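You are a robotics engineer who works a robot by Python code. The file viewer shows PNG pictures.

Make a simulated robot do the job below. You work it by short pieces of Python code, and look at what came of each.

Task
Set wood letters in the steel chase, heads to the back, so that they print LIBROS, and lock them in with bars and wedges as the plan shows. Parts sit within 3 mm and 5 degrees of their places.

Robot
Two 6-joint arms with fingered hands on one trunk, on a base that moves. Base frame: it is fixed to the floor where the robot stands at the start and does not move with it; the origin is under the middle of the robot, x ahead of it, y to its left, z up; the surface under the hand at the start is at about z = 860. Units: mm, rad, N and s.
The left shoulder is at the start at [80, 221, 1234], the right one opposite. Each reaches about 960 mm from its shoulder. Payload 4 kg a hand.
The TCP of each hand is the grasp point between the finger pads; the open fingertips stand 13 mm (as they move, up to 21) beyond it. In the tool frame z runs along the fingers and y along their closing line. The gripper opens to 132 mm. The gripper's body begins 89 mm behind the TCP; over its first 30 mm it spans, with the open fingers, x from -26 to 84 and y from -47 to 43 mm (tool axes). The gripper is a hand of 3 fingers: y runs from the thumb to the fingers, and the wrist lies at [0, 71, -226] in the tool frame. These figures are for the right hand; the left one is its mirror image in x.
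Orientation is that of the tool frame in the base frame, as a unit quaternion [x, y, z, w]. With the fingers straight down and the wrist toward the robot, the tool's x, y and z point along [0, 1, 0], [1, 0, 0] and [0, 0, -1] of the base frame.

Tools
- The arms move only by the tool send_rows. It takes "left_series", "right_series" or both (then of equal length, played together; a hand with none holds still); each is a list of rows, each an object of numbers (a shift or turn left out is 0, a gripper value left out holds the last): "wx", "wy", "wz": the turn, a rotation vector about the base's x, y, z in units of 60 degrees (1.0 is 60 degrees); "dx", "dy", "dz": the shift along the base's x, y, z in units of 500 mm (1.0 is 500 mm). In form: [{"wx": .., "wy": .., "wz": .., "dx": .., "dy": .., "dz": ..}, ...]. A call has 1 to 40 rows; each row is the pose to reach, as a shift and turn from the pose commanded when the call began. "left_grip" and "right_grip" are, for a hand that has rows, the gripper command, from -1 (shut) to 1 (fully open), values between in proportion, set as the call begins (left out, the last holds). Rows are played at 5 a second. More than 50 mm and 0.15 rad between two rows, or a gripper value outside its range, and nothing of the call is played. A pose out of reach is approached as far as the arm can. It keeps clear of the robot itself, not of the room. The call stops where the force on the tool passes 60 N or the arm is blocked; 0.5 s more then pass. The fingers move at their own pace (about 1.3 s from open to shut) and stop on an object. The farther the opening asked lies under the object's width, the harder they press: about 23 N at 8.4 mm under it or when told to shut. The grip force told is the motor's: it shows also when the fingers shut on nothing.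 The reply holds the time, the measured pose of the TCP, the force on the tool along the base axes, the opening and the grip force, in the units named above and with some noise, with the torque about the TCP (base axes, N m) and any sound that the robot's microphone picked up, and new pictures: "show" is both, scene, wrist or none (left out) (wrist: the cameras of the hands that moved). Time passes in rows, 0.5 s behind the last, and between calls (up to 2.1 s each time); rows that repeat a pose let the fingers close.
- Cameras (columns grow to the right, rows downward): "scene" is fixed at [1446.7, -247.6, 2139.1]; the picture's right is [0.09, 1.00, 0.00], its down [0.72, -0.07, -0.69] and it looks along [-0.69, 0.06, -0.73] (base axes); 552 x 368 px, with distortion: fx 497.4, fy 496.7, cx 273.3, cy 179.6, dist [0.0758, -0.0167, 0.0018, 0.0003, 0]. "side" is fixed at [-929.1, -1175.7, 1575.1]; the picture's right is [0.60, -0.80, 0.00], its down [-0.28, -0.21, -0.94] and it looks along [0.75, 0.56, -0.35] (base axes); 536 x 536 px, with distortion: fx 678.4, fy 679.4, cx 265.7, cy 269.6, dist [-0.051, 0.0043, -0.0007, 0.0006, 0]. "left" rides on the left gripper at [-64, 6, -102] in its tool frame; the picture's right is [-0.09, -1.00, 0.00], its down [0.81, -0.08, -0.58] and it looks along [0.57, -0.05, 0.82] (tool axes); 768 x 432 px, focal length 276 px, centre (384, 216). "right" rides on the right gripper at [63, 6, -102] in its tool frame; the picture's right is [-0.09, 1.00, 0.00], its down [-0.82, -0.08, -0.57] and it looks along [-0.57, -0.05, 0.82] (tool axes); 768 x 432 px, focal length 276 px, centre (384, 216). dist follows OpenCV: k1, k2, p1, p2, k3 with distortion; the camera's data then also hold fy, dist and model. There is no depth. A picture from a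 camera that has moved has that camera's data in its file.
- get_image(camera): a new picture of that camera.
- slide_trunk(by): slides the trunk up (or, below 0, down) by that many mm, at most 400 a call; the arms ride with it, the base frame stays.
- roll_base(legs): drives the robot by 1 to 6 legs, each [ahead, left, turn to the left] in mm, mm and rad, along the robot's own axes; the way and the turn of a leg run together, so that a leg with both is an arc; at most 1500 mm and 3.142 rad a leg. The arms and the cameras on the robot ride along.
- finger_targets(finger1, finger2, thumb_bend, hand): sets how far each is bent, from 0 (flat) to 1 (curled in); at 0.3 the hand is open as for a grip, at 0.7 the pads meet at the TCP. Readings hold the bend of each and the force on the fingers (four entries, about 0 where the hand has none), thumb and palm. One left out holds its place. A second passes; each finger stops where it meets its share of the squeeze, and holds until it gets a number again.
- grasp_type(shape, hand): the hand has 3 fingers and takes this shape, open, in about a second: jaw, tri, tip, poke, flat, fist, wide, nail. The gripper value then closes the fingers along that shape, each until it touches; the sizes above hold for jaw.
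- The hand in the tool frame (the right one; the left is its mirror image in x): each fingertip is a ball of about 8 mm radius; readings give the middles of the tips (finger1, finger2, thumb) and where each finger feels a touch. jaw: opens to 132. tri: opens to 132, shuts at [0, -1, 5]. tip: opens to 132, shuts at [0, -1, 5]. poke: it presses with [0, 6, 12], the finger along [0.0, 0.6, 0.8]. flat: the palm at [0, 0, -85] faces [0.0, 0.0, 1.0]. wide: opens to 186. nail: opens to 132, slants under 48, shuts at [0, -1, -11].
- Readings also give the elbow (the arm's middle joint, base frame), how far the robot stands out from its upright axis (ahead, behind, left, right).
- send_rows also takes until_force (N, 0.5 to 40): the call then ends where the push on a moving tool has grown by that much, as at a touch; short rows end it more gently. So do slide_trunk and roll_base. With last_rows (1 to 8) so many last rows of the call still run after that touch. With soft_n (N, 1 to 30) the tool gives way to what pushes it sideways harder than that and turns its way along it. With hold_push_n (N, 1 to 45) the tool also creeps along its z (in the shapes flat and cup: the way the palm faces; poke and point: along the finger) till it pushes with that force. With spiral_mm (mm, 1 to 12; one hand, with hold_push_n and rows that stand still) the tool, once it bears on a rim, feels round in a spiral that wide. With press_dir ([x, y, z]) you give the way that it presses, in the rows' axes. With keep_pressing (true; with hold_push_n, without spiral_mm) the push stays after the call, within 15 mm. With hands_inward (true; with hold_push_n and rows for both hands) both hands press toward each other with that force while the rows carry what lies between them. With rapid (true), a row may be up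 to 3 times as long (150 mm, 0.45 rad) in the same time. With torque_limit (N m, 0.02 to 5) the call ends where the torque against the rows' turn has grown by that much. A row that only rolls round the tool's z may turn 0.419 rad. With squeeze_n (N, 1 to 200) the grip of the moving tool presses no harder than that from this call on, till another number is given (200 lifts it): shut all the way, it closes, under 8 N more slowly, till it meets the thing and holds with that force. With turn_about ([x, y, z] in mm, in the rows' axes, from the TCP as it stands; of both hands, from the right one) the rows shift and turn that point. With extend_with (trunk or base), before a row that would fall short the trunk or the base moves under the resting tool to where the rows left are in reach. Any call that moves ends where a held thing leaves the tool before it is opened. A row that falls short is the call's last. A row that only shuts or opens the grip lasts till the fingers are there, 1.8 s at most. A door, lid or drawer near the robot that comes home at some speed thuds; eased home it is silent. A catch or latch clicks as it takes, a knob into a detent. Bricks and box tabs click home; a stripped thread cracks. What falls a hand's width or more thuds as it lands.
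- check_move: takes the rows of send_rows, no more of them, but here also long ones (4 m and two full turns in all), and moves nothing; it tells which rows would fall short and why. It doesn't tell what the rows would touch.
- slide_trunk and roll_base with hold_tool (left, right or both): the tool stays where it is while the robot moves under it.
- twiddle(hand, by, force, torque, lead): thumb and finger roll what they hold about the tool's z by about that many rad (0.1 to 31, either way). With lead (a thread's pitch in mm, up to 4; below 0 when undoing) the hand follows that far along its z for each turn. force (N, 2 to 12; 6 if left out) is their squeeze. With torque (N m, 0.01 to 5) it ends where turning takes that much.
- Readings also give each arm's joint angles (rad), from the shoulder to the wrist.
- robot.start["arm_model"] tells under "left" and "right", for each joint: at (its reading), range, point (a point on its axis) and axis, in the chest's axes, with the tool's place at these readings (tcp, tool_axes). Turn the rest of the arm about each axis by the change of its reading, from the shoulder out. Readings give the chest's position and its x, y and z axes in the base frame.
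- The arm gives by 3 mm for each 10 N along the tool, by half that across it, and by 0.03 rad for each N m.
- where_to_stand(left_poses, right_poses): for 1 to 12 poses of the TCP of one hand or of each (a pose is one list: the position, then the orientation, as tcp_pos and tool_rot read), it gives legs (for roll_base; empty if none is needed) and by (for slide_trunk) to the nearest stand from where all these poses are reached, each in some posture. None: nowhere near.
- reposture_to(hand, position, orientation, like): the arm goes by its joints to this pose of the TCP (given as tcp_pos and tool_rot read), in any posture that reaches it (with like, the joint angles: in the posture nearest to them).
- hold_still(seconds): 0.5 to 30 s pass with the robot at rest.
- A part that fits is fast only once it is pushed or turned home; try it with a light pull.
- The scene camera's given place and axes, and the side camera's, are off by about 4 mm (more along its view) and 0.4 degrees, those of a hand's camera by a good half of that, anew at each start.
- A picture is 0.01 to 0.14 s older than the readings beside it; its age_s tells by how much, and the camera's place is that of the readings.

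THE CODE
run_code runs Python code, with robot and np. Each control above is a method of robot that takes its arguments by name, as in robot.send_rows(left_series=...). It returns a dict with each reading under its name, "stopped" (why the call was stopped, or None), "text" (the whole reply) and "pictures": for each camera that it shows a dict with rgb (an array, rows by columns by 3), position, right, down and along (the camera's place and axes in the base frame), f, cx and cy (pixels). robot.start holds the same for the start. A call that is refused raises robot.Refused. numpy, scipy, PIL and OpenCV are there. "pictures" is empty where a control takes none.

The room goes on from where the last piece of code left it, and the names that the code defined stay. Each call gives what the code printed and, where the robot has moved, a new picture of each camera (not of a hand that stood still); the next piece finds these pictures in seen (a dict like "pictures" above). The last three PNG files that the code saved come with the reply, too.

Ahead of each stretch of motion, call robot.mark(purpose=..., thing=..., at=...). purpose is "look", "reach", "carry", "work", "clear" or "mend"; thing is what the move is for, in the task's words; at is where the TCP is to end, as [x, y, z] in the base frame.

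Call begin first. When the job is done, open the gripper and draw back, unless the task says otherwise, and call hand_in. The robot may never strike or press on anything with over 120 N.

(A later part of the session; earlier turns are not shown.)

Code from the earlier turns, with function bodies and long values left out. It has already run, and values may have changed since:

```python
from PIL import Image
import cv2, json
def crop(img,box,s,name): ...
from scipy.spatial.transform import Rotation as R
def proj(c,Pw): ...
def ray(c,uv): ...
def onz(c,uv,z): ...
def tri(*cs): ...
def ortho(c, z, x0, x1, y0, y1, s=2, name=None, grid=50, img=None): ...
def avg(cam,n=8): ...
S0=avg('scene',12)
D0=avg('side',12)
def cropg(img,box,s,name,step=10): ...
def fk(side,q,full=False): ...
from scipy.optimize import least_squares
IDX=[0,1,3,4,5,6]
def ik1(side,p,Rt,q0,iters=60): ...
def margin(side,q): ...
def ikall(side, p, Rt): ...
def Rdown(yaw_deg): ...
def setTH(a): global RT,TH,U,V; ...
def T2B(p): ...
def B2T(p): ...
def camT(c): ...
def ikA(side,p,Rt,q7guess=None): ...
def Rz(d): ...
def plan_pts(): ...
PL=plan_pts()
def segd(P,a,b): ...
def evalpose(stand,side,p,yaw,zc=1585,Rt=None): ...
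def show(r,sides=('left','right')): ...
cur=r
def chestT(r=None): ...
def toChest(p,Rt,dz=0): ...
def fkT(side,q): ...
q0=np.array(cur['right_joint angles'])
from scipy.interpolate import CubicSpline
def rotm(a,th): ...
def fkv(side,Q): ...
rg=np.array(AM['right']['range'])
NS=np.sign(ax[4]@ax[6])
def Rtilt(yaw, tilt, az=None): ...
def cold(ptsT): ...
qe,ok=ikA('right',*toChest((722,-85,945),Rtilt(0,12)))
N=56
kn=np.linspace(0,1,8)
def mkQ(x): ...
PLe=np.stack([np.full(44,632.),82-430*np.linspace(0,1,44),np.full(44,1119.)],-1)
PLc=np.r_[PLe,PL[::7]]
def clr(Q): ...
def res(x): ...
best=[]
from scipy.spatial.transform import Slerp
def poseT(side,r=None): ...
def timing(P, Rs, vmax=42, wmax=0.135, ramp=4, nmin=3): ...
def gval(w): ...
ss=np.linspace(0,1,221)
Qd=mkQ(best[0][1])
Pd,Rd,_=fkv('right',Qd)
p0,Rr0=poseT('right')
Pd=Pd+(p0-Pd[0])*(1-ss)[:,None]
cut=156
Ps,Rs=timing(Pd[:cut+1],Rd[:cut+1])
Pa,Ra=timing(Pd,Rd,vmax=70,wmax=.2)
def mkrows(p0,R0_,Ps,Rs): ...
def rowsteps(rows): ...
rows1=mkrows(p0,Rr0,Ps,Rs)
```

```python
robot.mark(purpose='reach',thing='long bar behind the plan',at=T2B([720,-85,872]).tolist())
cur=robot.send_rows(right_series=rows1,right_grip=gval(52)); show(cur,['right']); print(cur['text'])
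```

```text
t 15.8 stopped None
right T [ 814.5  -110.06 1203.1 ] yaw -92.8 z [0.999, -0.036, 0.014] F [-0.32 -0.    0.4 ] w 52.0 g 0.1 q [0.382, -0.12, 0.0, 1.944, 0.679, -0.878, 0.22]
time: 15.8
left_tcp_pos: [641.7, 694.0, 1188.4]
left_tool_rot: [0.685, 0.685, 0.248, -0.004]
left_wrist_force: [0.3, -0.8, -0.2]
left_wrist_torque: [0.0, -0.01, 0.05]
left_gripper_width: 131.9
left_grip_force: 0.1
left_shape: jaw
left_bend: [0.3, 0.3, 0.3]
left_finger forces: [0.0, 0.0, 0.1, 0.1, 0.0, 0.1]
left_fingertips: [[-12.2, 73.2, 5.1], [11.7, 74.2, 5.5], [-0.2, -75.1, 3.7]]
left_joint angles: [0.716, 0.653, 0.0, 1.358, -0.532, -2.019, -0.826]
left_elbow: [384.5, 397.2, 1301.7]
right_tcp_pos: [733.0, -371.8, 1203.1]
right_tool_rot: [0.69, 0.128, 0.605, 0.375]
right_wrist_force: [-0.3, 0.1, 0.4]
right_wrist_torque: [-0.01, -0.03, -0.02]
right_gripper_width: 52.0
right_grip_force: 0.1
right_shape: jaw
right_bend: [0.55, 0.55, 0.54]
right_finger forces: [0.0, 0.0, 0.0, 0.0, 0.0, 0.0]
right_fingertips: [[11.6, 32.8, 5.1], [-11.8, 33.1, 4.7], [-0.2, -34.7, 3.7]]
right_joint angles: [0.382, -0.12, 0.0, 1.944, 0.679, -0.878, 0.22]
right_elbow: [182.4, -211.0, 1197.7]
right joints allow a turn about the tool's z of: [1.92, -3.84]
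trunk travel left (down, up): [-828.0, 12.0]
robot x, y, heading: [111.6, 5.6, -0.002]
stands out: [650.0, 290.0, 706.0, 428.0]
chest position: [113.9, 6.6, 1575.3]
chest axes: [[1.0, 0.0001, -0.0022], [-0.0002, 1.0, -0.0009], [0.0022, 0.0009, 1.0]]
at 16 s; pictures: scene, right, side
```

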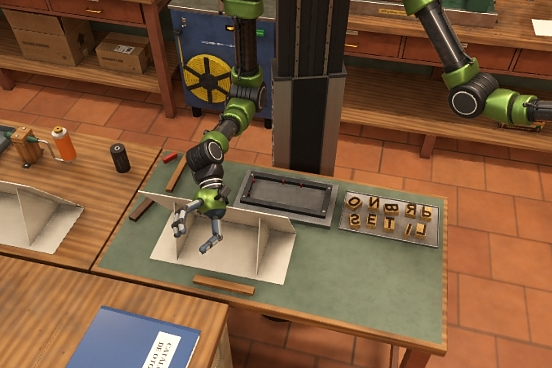

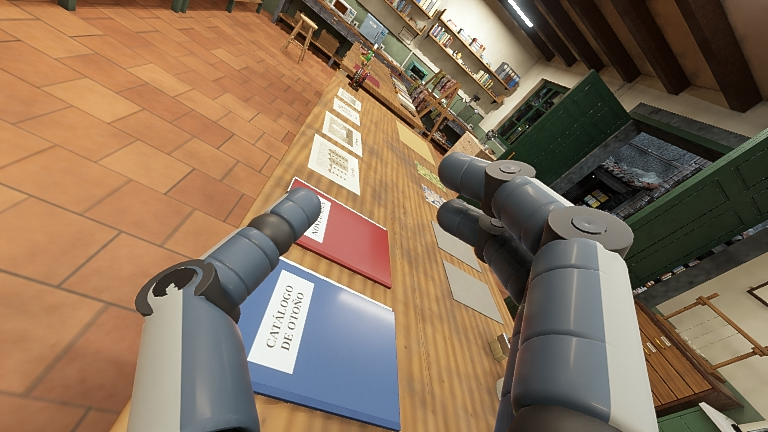

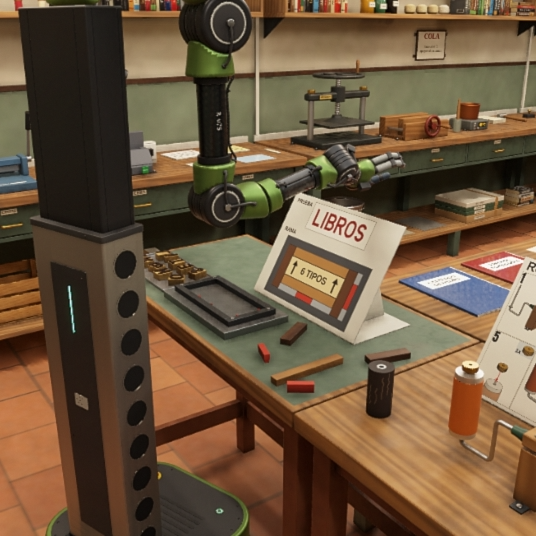

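```python
def play(side,P,Rm,grip=None,vmax=42,wmax=.135,ramp=4,nmin=3,check=True,hold=0,**kw):
    global cur
    p0,R0_=poseT(side)
    Ps,Rs=timing(np.asarray(P,float),np.asarray(Rm),vmax,wmax,ramp,nmin)
    rows=mkrows(p0,R0_,Ps,Rs); rows=rows+[rows[-1]]*hold
    assert len(rows)<=40,len(rows)
    if check:
        t=robot.check_move(**{side+'_series':rows})['text']
        if not t.startswith('every row'): print('CHECK:',t); return None
        if check=='only': print('ok',len(rows),rowsteps(rows)); return None
    a={side+'_series':rows}
    if grip is not None: a[side+'_grip']=grip
    cur=robot.send_rows(**a,**kw); print(len(rows),'rows',end=' '); show(cur,[side])
    for ln in cur['text'].split('\n'):
        if any(w in ln.lower() for w in ('sound','heard','short','stop','click','thud')): print('  >>',ln)
    return cur
P2=Pd[cut:].copy(); R2=Rd[cut:].copy(); s=np.linspace(0,1,len(P2))
p0,Rc=poseT('right')
P2+= (p0-P2[0])*(1-s)[:,None]+np.outer(s**2,np.array([726,-85,940])-P2[-1])
dRe=R.from_matrix(Rtilt(0,14)@R2[-1].T).as_rotvec(); R2=R.from_rotvec(np.outer(s**2,dRe)).as_matrix()@R2
play('right',P2,R2,vmax=32)
```

```text
15 rows t 19.3 stopped None
right T [726.   -87.93 937.5 ] yaw -0.1 z [0.25, -0.001, -0.968] F [-0.29  0.53 -0.7 ] w 52.0 g 0.0 q [0.23, 0.302, 0.0, 1.225, 0.051, -1.969, 0.115]
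at 19 s; pictures: scene, right, side
```

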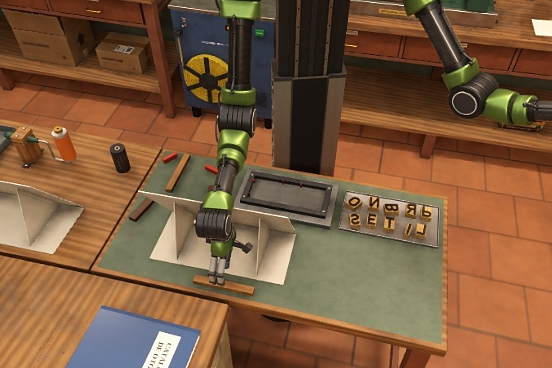

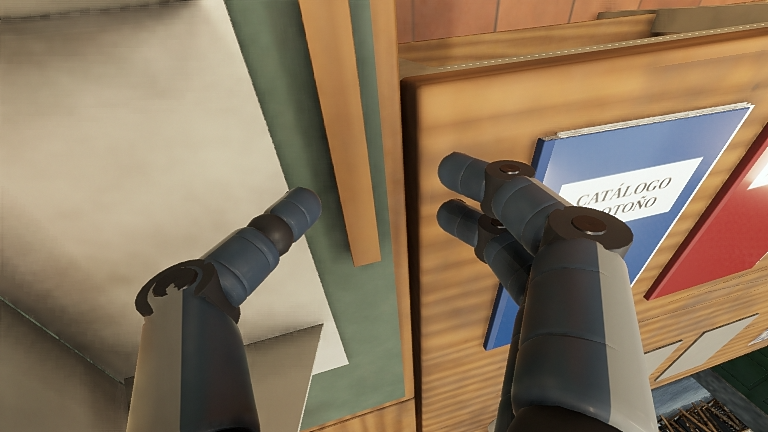

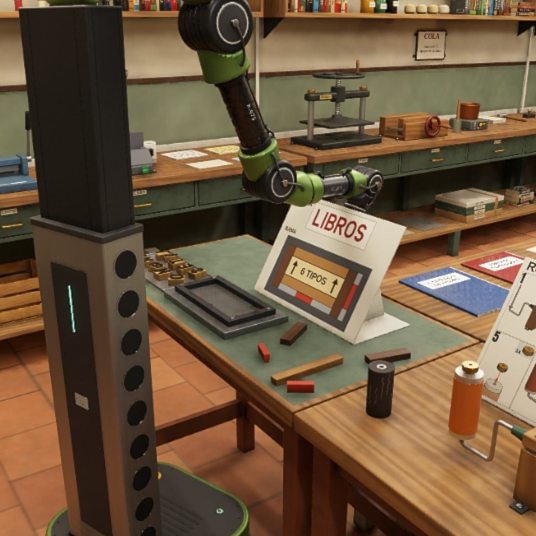

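```python
VIEWS={}
def snap(side,name,n=4):
    c=camT(avg(side,n)); p,Rm=poseT(side); c['tcp']=p; c['Rt']=Rm; c['tips']=np.array(cur[side+'_fingertips']); c['side']=side; c['w']=cur[side+'_gripper_width']
    VIEWS[name]=c; return c
c=snap('right','lb0')
print(c['Rt'].T@(c['position']-c['tcp']), c['Rt'].T@c['right'],c['Rt'].T@c['down'],c['Rt'].T@c['along'])
def drawtips(c,im,box,s,rad=8):
    for t in c['tips']:
        P_=c['tcp']+c['Rt']@t; d=P_-c['position']; D=np.linalg.norm(d); d/=D
        a=np.cross(d,[0,0,1.]);a/=np.linalg.norm(a);b=np.cross(d,a)
        th=np.linspace(0,2*np.pi,40)
        uv=proj(c,P_+rad*(np.outer(np.cos(th),a)+np.outer(np.sin(th),b)))
        for x,y in (uv-box[:2])*s: cv2.circle(im,(int(x),int(y)),1,(255,0,0),-1)
    return im
box=(270,130,520,290); im=cropg(c['rgb'],box,6,None); Image.fromarray(drawtips(c,im,np.array(box),6)).save('a.png')
ortho(c,872,660,790,-220,20,6,'b.png',grid=10)
S0T=camT(S0); D0T=camT(D0)
cropg(S0['rgb'],(140,245,300,305),9,'c.png')
```

```text
[  64.87    5.91 -103.32] [-0.09  1.    0.  ] [-0.81 -0.08 -0.58] [-0.57 -0.06  0.82]
at 19 s; pictures: a.png, b.png, c.png
```

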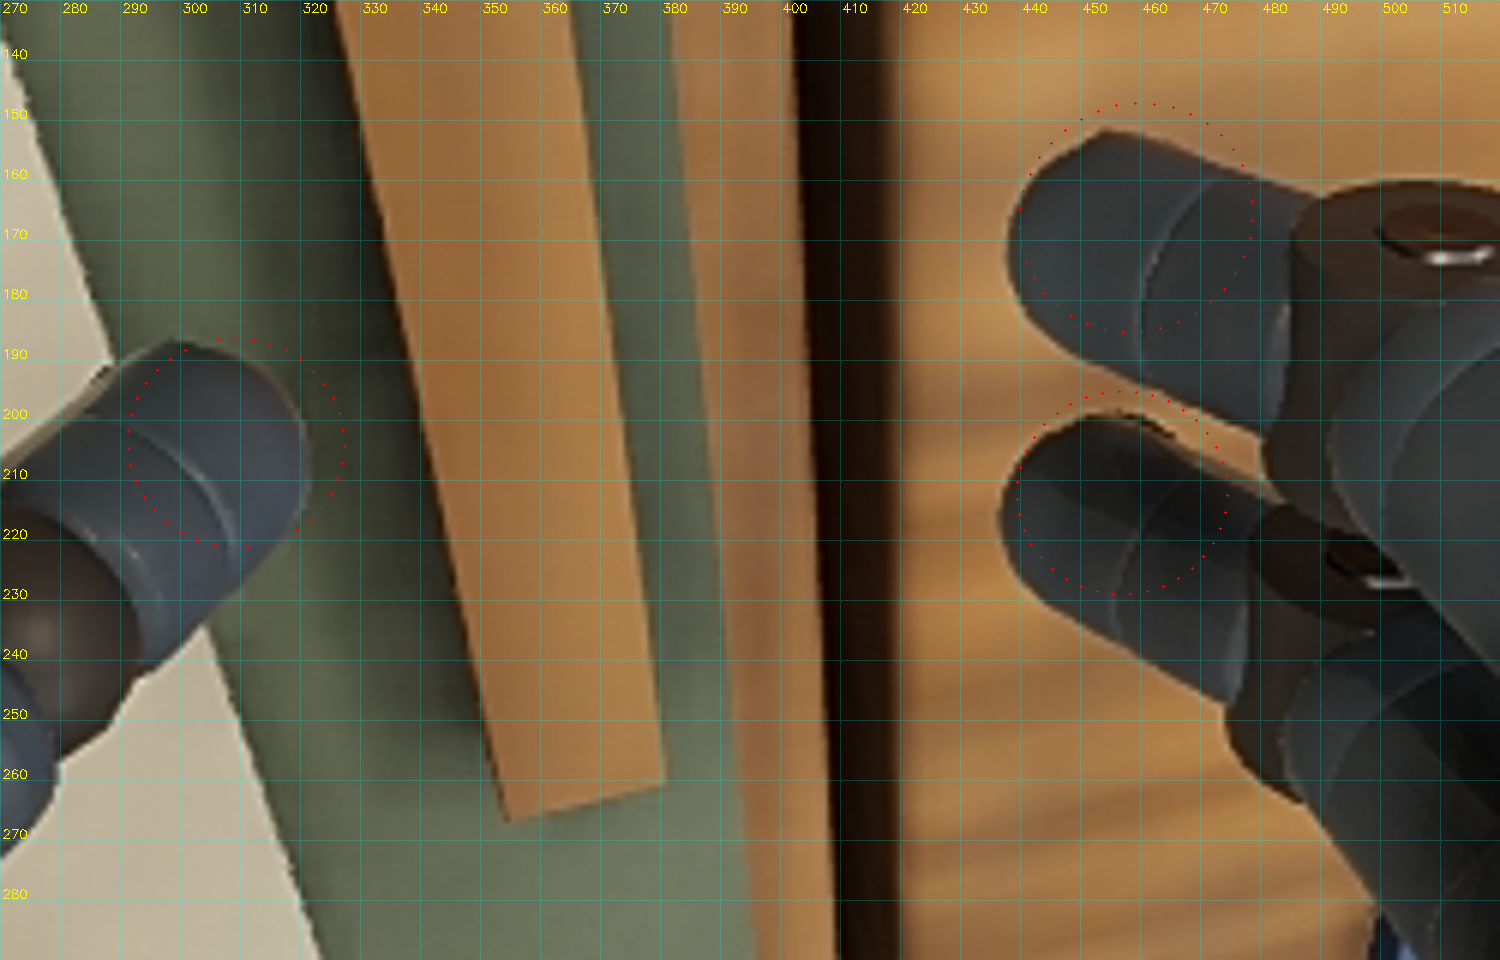

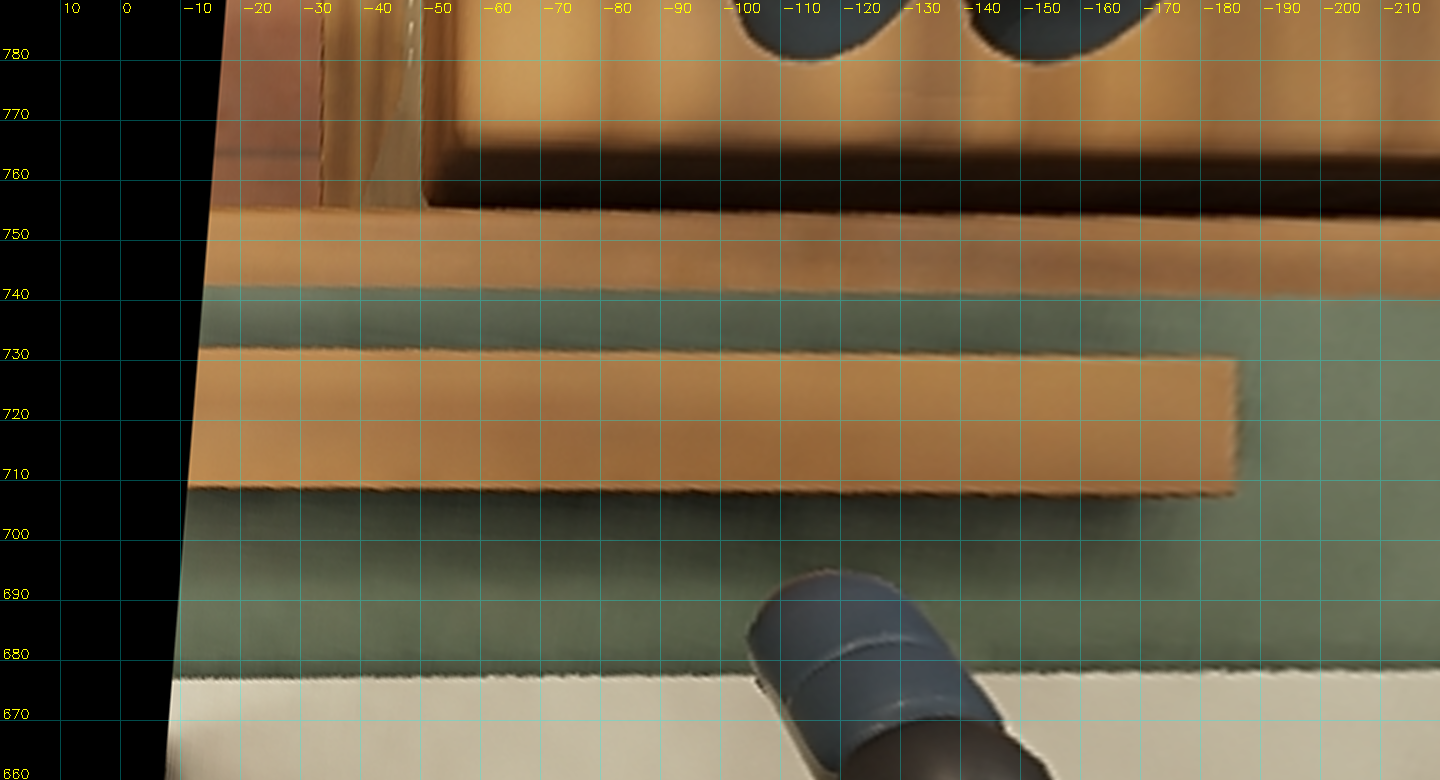

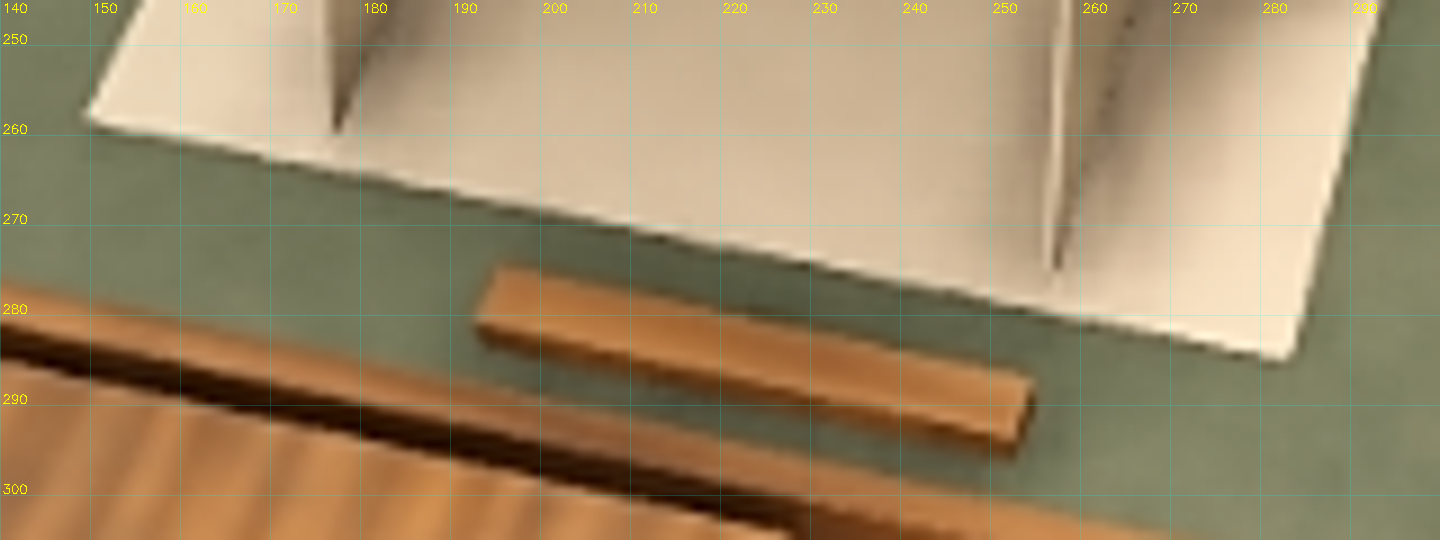

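```python
CAL={'right':dict(dp=np.zeros(3),dr=np.zeros(3)),'left':dict(dp=np.zeros(3),dr=np.zeros(3))}
def cal(c,k=None):
    k=k or CAL[c['side']]; d=dict(c); A=np.array([c['right'],c['down'],c['along']]).T
    u_,_,v_=np.linalg.svd(A); A=u_@v_
    d['position']=c['position']+A@k['dp']; A=A@R.from_rotvec(k['dr']).as_matrix()
    d['right'],d['down'],d['along']=A.T; return d
CAL['right']['dp']=np.array([1.7,-1.2,0])
for cc in (c,cal(c)):
    print(tri((cc,(354.5,267)),(S0T,(195,274.3))),tri((cc,(381,260.8)),(S0T,(192.7,280.5))))
    print('plan foot',tri((cc,(348.5,364)),(S0T,(149.7,258.3))),tri((cc,(348.5,364)),(D0T,(410,324.6))))
    for z in (866,870,874,878): print(z,onz(cc,(354.5,267),z),onz(cc,(381,260.8),z),onz(S0T,(195,274.3),z),onz(S0T,(255,287),z))
cropg(c['rgb'],(280,300,440,432),7,'a.png')
cropg(D0['rgb'],(245,310,425,400),8,'b.png')
cropg(S0['rgb'],(120,140,240,230),11,'c.png')
```

```text
(array([ 709.43, -179.62,  874.77]), [array([ 1.6, -3.5]), array([-0.4, -1. ])]) (array([ 731.3 , -178.94,  875.54]), [array([ 1.5, -3.8]), array([-0.5, -1. ])])
plan foot (array([ 680.21, -336.7 ,  863.78]), [array([ 2. , -2.8]), array([ 0. , -1.2])]) (array([ 673.83, -341.79,  860.05]), [array([-3.2, -2. ]), array([ 1.4, -1. ])])
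866 [ 707.67 -191.51  866.  ] [ 731.06 -192.03  866.  ] [ 707.17 -180.26  866.  ] [706.63   4.58 866.  ]
870 [ 707.63 -187.61  870.  ] [ 730.48 -188.12  870.  ] [ 709.49 -178.93  870.  ] [708.96   5.32 870.  ]
874 [ 707.59 -183.71  874.  ] [ 729.9  -184.21  874.  ] [ 711.82 -177.61  874.  ] [711.29   6.07 874.  ]
878 [ 707.55 -179.82  878.  ] [ 729.32 -180.31  878.  ] [ 714.14 -176.28  878.  ] [713.61   6.81 878.  ]
(array([ 710.78, -178.66,  875.68]), [array([ 1.1, -2.5]), array([-0.2, -0.7])]) (array([ 732.6 , -177.92,  876.52]), [array([ 1.1, -2.8]), array([-0.3, -0.8])])
plan foot (array([ 681.41, -336.11,  864.07]), [array([ 1.5, -2.1]), array([ 0. , -0.9])]) (array([ 675.4 , -340.81,  859.55]), [array([-3.5, -2.2]), array([ 1.6, -1.1])])
866 [ 709.56 -190.47  866.  ] [ 732.92 -190.99  866.  ] [ 707.17 -180.26  866.  ] [706.63   4.58 866.  ]
870 [ 709.52 -186.57  870.  ] [ 732.34 -187.08  870.  ] [ 709.49 -178.93  870.  ] [708.96   5.32 870.  ]
874 [ 709.48 -182.67  874.  ] [ 731.76 -183.17  874.  ] [ 711.82 -177.61  874.  ] [711.29   6.07 874.  ]
878 [ 709.44 -178.78  878.  ] [ 731.18 -179.27  878.  ] [ 714.14 -176.28  878.  ] [713.61   6.81 878.  ]
at 19 s; pictures: a.png, b.png, c.png
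```

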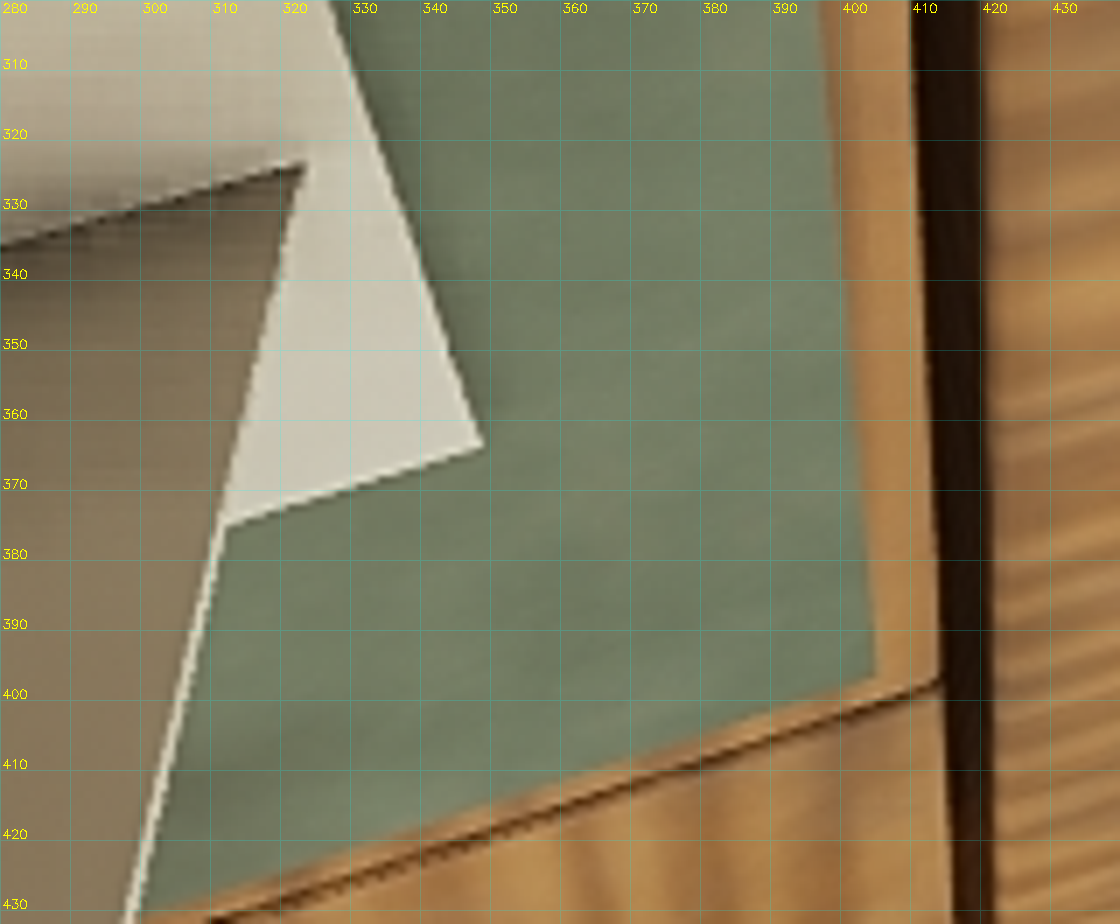

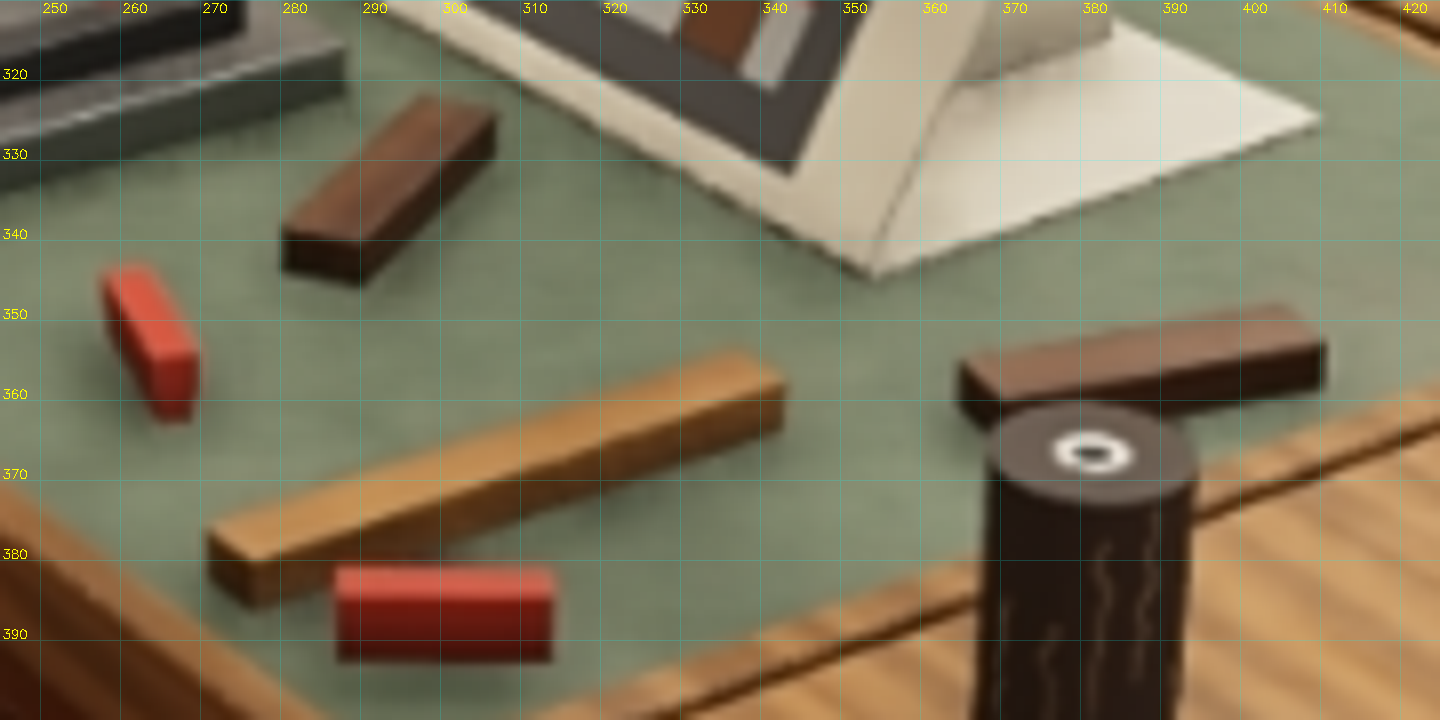

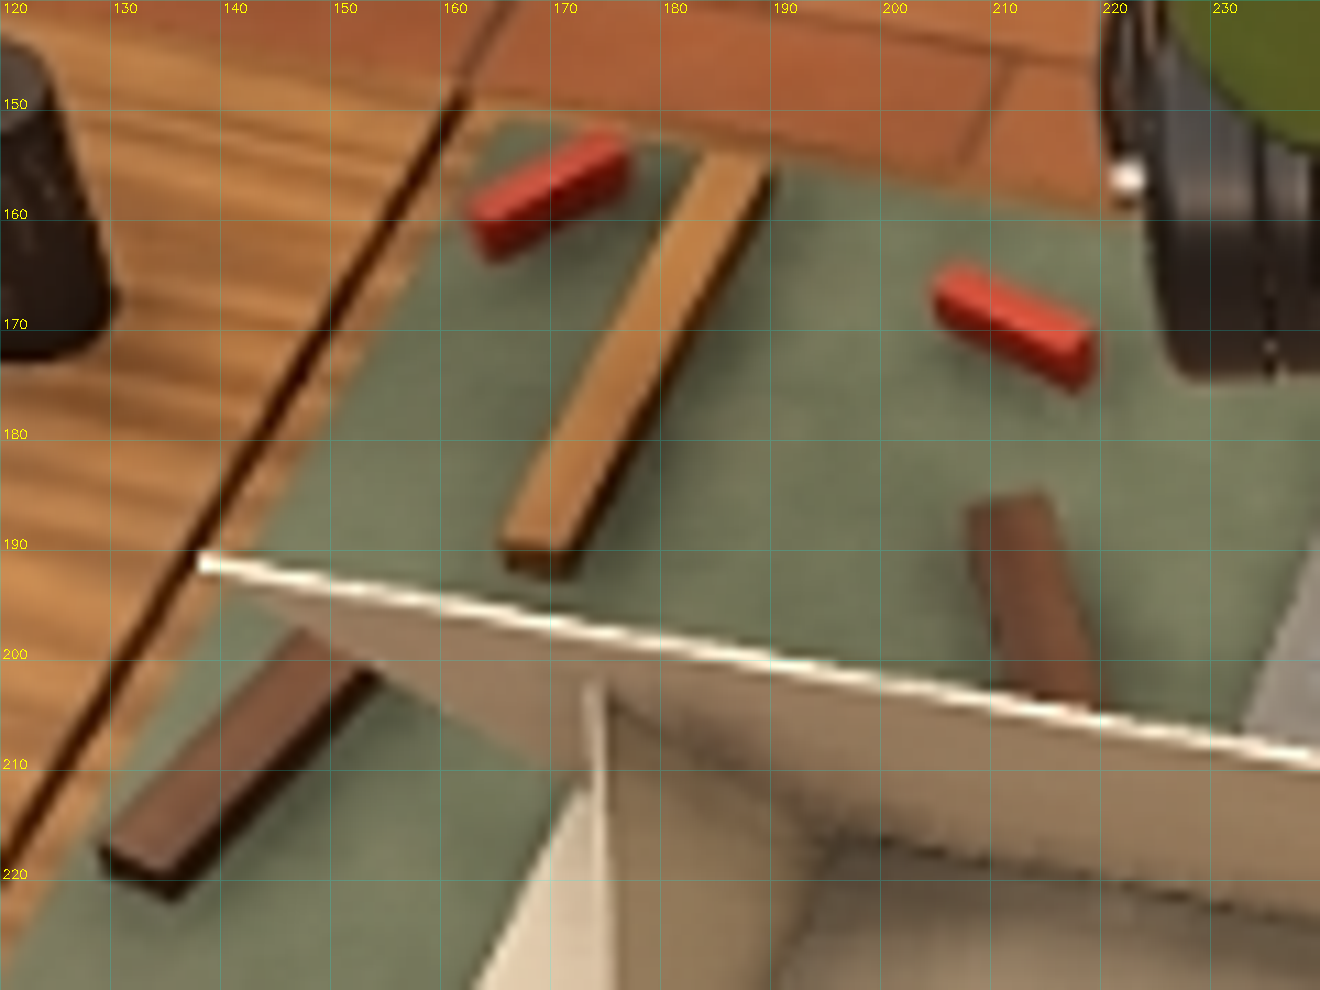

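```python
def nowpose(side):
    # settled pose, from the hand camera's latest place
    return poseT(side)
def seg(p0,R0_,p1,R1_,n=30):
    s=np.linspace(0,1,n); w=R.from_matrix(R1_@R0_.T).as_rotvec()
    return p0+np.outer(s,np.asarray(p1,float)-p0), R.from_rotvec(np.outer(s,w)).as_matrix()@R0_
def goto(side,p1,R1_,**kw):
    p0,R0_=poseT(side); return play(side,*seg(p0,R0_,p1,R1_),**kw)
goto('right',(720.5,-90,876),Rdown(-.5),check='only',vmax=15)
goto('right',(720.5,-90,886),Rdown(-.5),vmax=16,wmax=.07,ramp=3)
```

```text
ok 8 (np.float64(12.833596328900384), np.float64(0.0526144051348878))
7 rows t 21.9 stopped None
right T [721.84 -88.75 886.  ] yaw -0.3 z [-0.008, -0.001, -1.0] F [0.19 0.07 0.1 ] w 52.0 g 0.1 q [0.243, 0.614, 0.0, 0.525, 0.066, -1.841, 0.093]
at 22 s; pictures: scene, right, side
```

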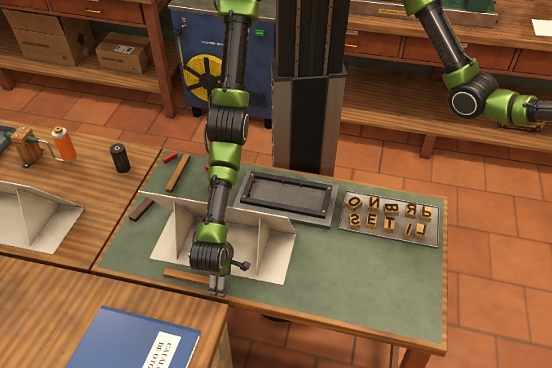

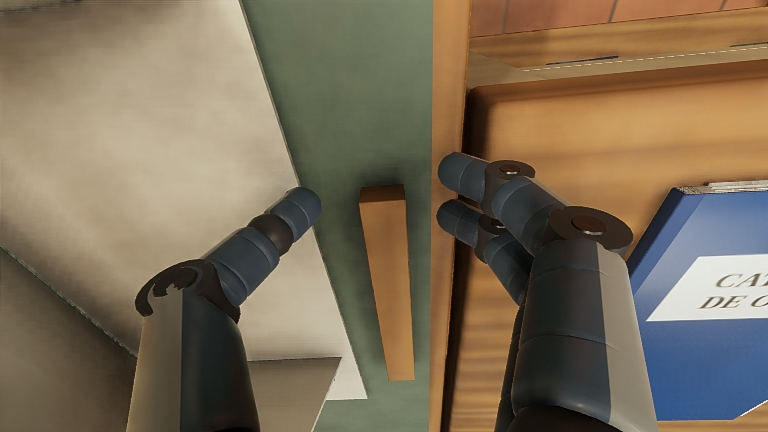

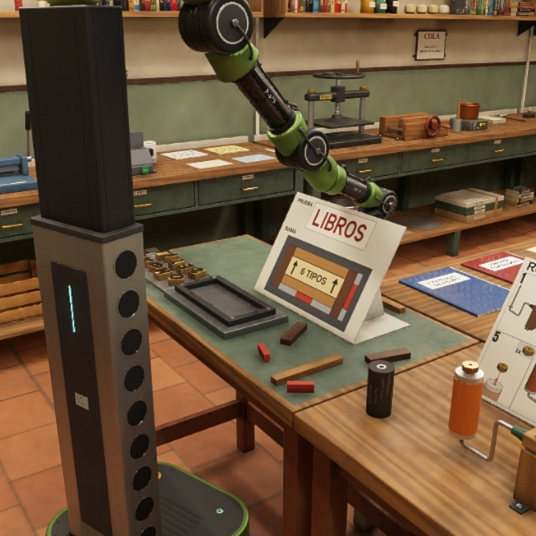

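```python
c1=snap('right','lb1'); S1=camT(avg('scene',6)); D1=camT(avg('side',6))
print(c1['Rt'].T@(c1['position']-c1['tcp']), cur['text'])
cropg(c1['rgb'],(300,160,460,420),5,'a.png')
cropg(S1['rgb'],(130,235,290,305),9,'b.png')
dif=np.abs(S1['rgb'].astype(int)-S0['rgb']).sum(-1).clip(0,255).astype(np.uint8)
Image.fromarray(np.c_[np.array(Image.fromarray(dif[130:320,90:460]).resize((1110,570)))]).save('c.png')
```

```text
[  64.4     5.52 -102.74] time: 21.9
left_tcp_pos: [641.9, 693.8, 1188.4]
left_tool_rot: [0.685, 0.685, 0.248, -0.004]
left_wrist_force: [-0.6, -0.1, -0.9]
left_wrist_torque: [0.02, -0.06, 0.0]
left_gripper_width: 131.9
left_grip_force: 0.1
left_shape: jaw
left_bend: [0.3, 0.3, 0.3]
left_finger forces: [0.0, 0.1, 0.1, 0.0, 0.0, 0.0]
left_fingertips: [[-12.2, 73.2, 5.1], [11.7, 74.2, 5.5], [-0.2, -75.1, 3.7]]
left_joint angles: [0.717, 0.649, 0.0, 1.363, -0.532, -2.021, -0.827]
left_elbow: [387.1, 395.9, 1300.4]
right_tcp_pos: [652.5, -321.2, 886.0]
right_tool_rot: [0.817, 0.577, -0.003, -0.003]
right_wrist_force: [0.2, 0.0, 0.1]
right_wrist_torque: [0.01, -0.03, -0.01]
right_gripper_width: 52.0
right_grip_force: 0.1
right_shape: jaw
right_bend: [0.55, 0.55, 0.54]
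right_finger forces: [0.1, 0.0, 0.0, 0.1, 0.1, 0.1]
right_fingertips: [[11.6, 32.8, 5.1], [-11.8, 33.1, 4.7], [-0.2, -34.7, 3.7]]
right_joint angles: [0.243, 0.614, 0.0, 0.525, 0.066, -1.841, 0.093]
right_elbow: [430.0, -273.8, 1289.7]
right joints allow a turn about the tool's z of: [2.793, -3.142]
trunk travel left (down, up): [-828.0, 12.0]
robot x, y, heading: [111.6, 5.6, -0.002]
stands out: [673.0, 290.0, 706.0, 403.0]
chest position: [115.3, 7.0, 1576.8]
chest axes: [[1.0, 0.0002, -0.0031], [-0.0002, 1.0, -0.0007], [0.0031, 0.0007, 1.0]]
at 22 s; pictures: a.png, b.png, c.png
```

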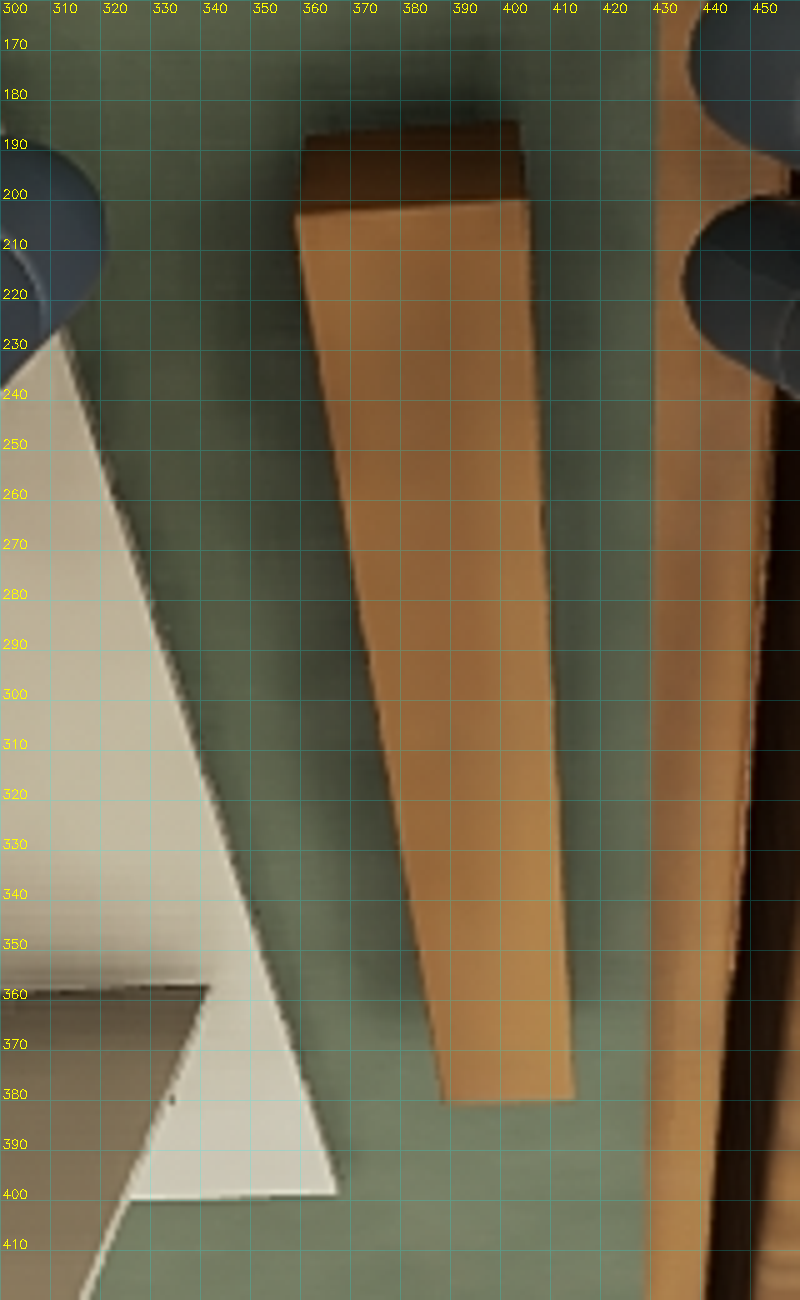

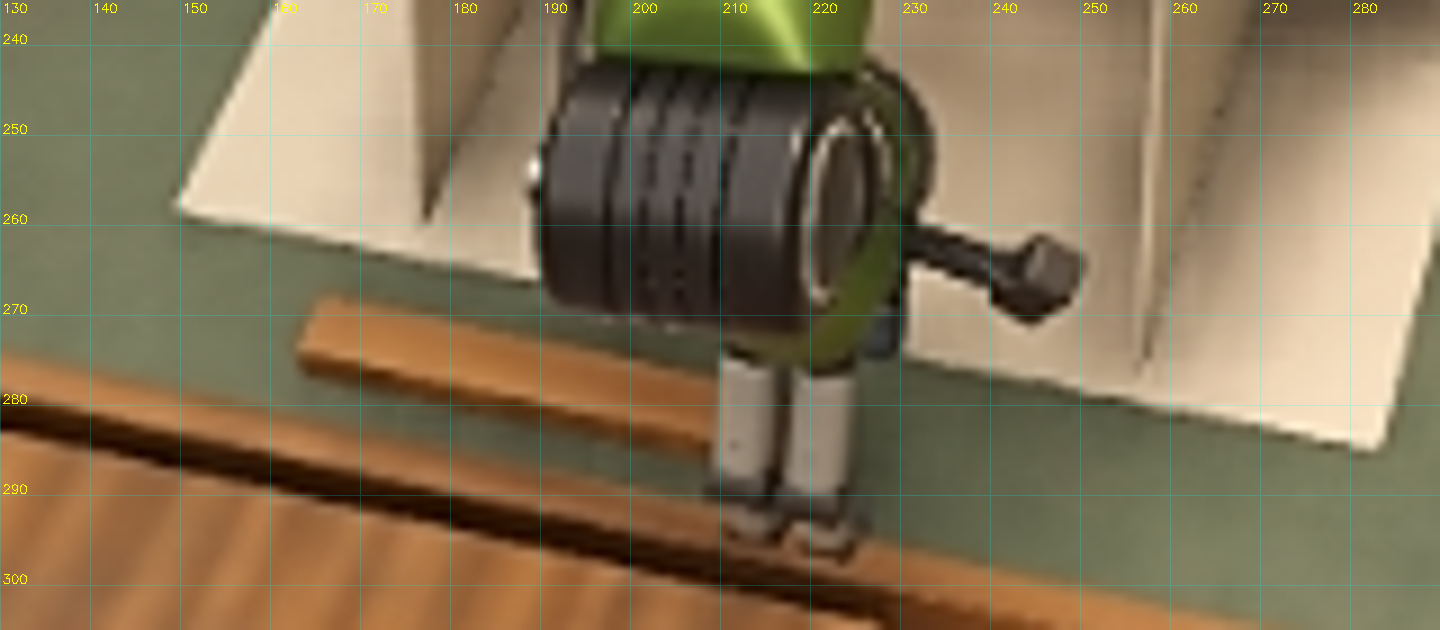

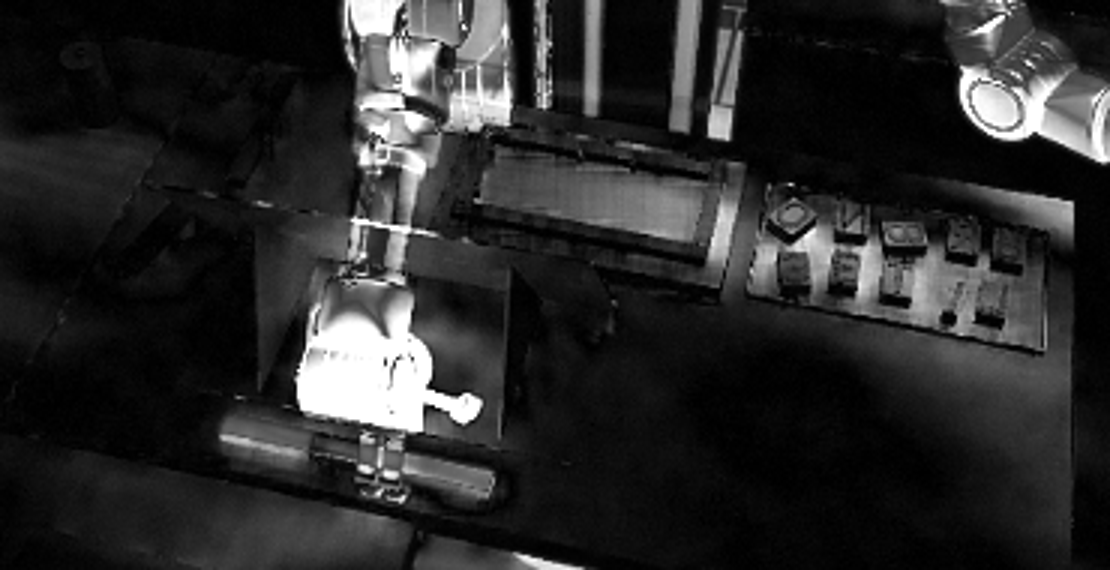

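```python
for f in (lambda x:x,cal):
    a,b=f(c),f(c1)
    print('foot',tri((a,(349,363.7)),(b,(367.5,399))),'fin',tri((a,(323.7,323.2)),(b,(342,357.3))))
    for z in (870,873,876):
        q_=[onz(b,uv,z) for uv in ((359,203),(405.7,199.7),(389,380.5),(414.8,379.8))]
        # height from the near end's lower edge
        o,d=ray(b,(382.2,185.7)); m=(q_[0]+q_[1])/2; zb=o[2]+d[2]*(m[1]-o[1])/d[1]
        print(z,np.round(q_,1)[:,:2].tolist(),'len %.1f w %.1f %.1f h %.1f'%(q_[0][1]-q_[2][1],q_[1][0]-q_[0][0],q_[3][0]-q_[2][0],z-zb))
print([onz(S1,(165.3,268),z) for z in (870,873,876)])
```

```text
foot (array([ 678.32, -338.06,  865.56]), [array([0.3, 0.1]), array([-0.3, -0.2])]) fin (array([ 667.6 , -254.97,  865.41]), [array([0.3, 0.1]), array([-0.3, -0.2])])
870 [[707.2, -98.4], [730.9, -98.7], [705.1, -290.2], [728.4, -290.7]] len 191.8 w 23.8 23.4 h 16.3
873 [[707.7, -96.5], [730.9, -96.8], [705.7, -283.4], [728.4, -284.0]] len 186.9 w 23.2 22.8 h 15.9
876 [[708.2, -94.6], [730.8, -94.9], [706.3, -276.7], [728.5, -277.2]] len 182.1 w 22.6 22.2 h 15.5
foot (array([ 679.91, -339.32,  864.11]), [array([0.1, 0. ]), array([-0.2, -0.1])]) fin (array([ 669.14, -255.57,  864.02]), [array([0.2, 0.1]), array([-0.2, -0.1])])
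870 [[709.1, -97.1], [732.7, -97.4], [707.0, -287.8], [730.2, -288.3]] len 190.6 w 23.6 23.2 h 16.2
873 [[709.6, -95.3], [732.6, -95.5], [707.6, -281.0], [730.2, -281.6]] len 185.8 w 23.0 22.6 h 15.8
876 [[710.2, -93.4], [732.6, -93.6], [708.2, -274.3], [730.2, -274.8]] len 180.9 w 22.4 22.0 h 15.4
[array([ 709.39, -272.75,  870.  ]), array([ 711.14, -271.54,  873.  ]), array([ 712.88, -270.32,  876.  ])]
at 22 s; pictures: none, as the robot has not moved
```

```python
robot.mark(purpose='reach',thing='long bar behind the plan',at=T2B([720.3,-184,877]).tolist())
p0,R0_=poseT('right'); s=np.linspace(0,1,30)
P_,R_=seg(p0,R0_,(720.3,-184,877),Rdown(-.7)); P_[:,2]=p0[2]+(877-p0[2])*s**2.5
play('right',P_,R_,vmax=22,ramp=3,grip=gval(42))
c2=snap('right','lb2'); print(cur['trunk travel left (down, up)'],cur['right_fingertips'])
box=(290,100,480,330); im=cropg(c2['rgb'],box,5,None); Image.fromarray(drawtips(cal(c2),im,np.array(box),5)).save('a.png')
ortho(cal(c2),876,690,750,-290,-80,6,'b.png',grid=10)
```

```text
7 rows t 23.6 stopped None
right T [ 720.38 -183.39  877.2 ] yaw -0.9 z [-0.004, 0.005, -1.0] F [ 0.25  0.51 -0.1 ] w 41.1 g 0.0 q [0.422, 0.654, 0.0, 0.417, -0.042, -1.77, -0.066]
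[-828.0, 12.0] [[12.1, 29.1, 5.9], [-12.3, 28.7, 5.7], [-0.3, -30.0, 4.0]]
at 24 s; pictures: scene, right, side, a.png, b.png
```

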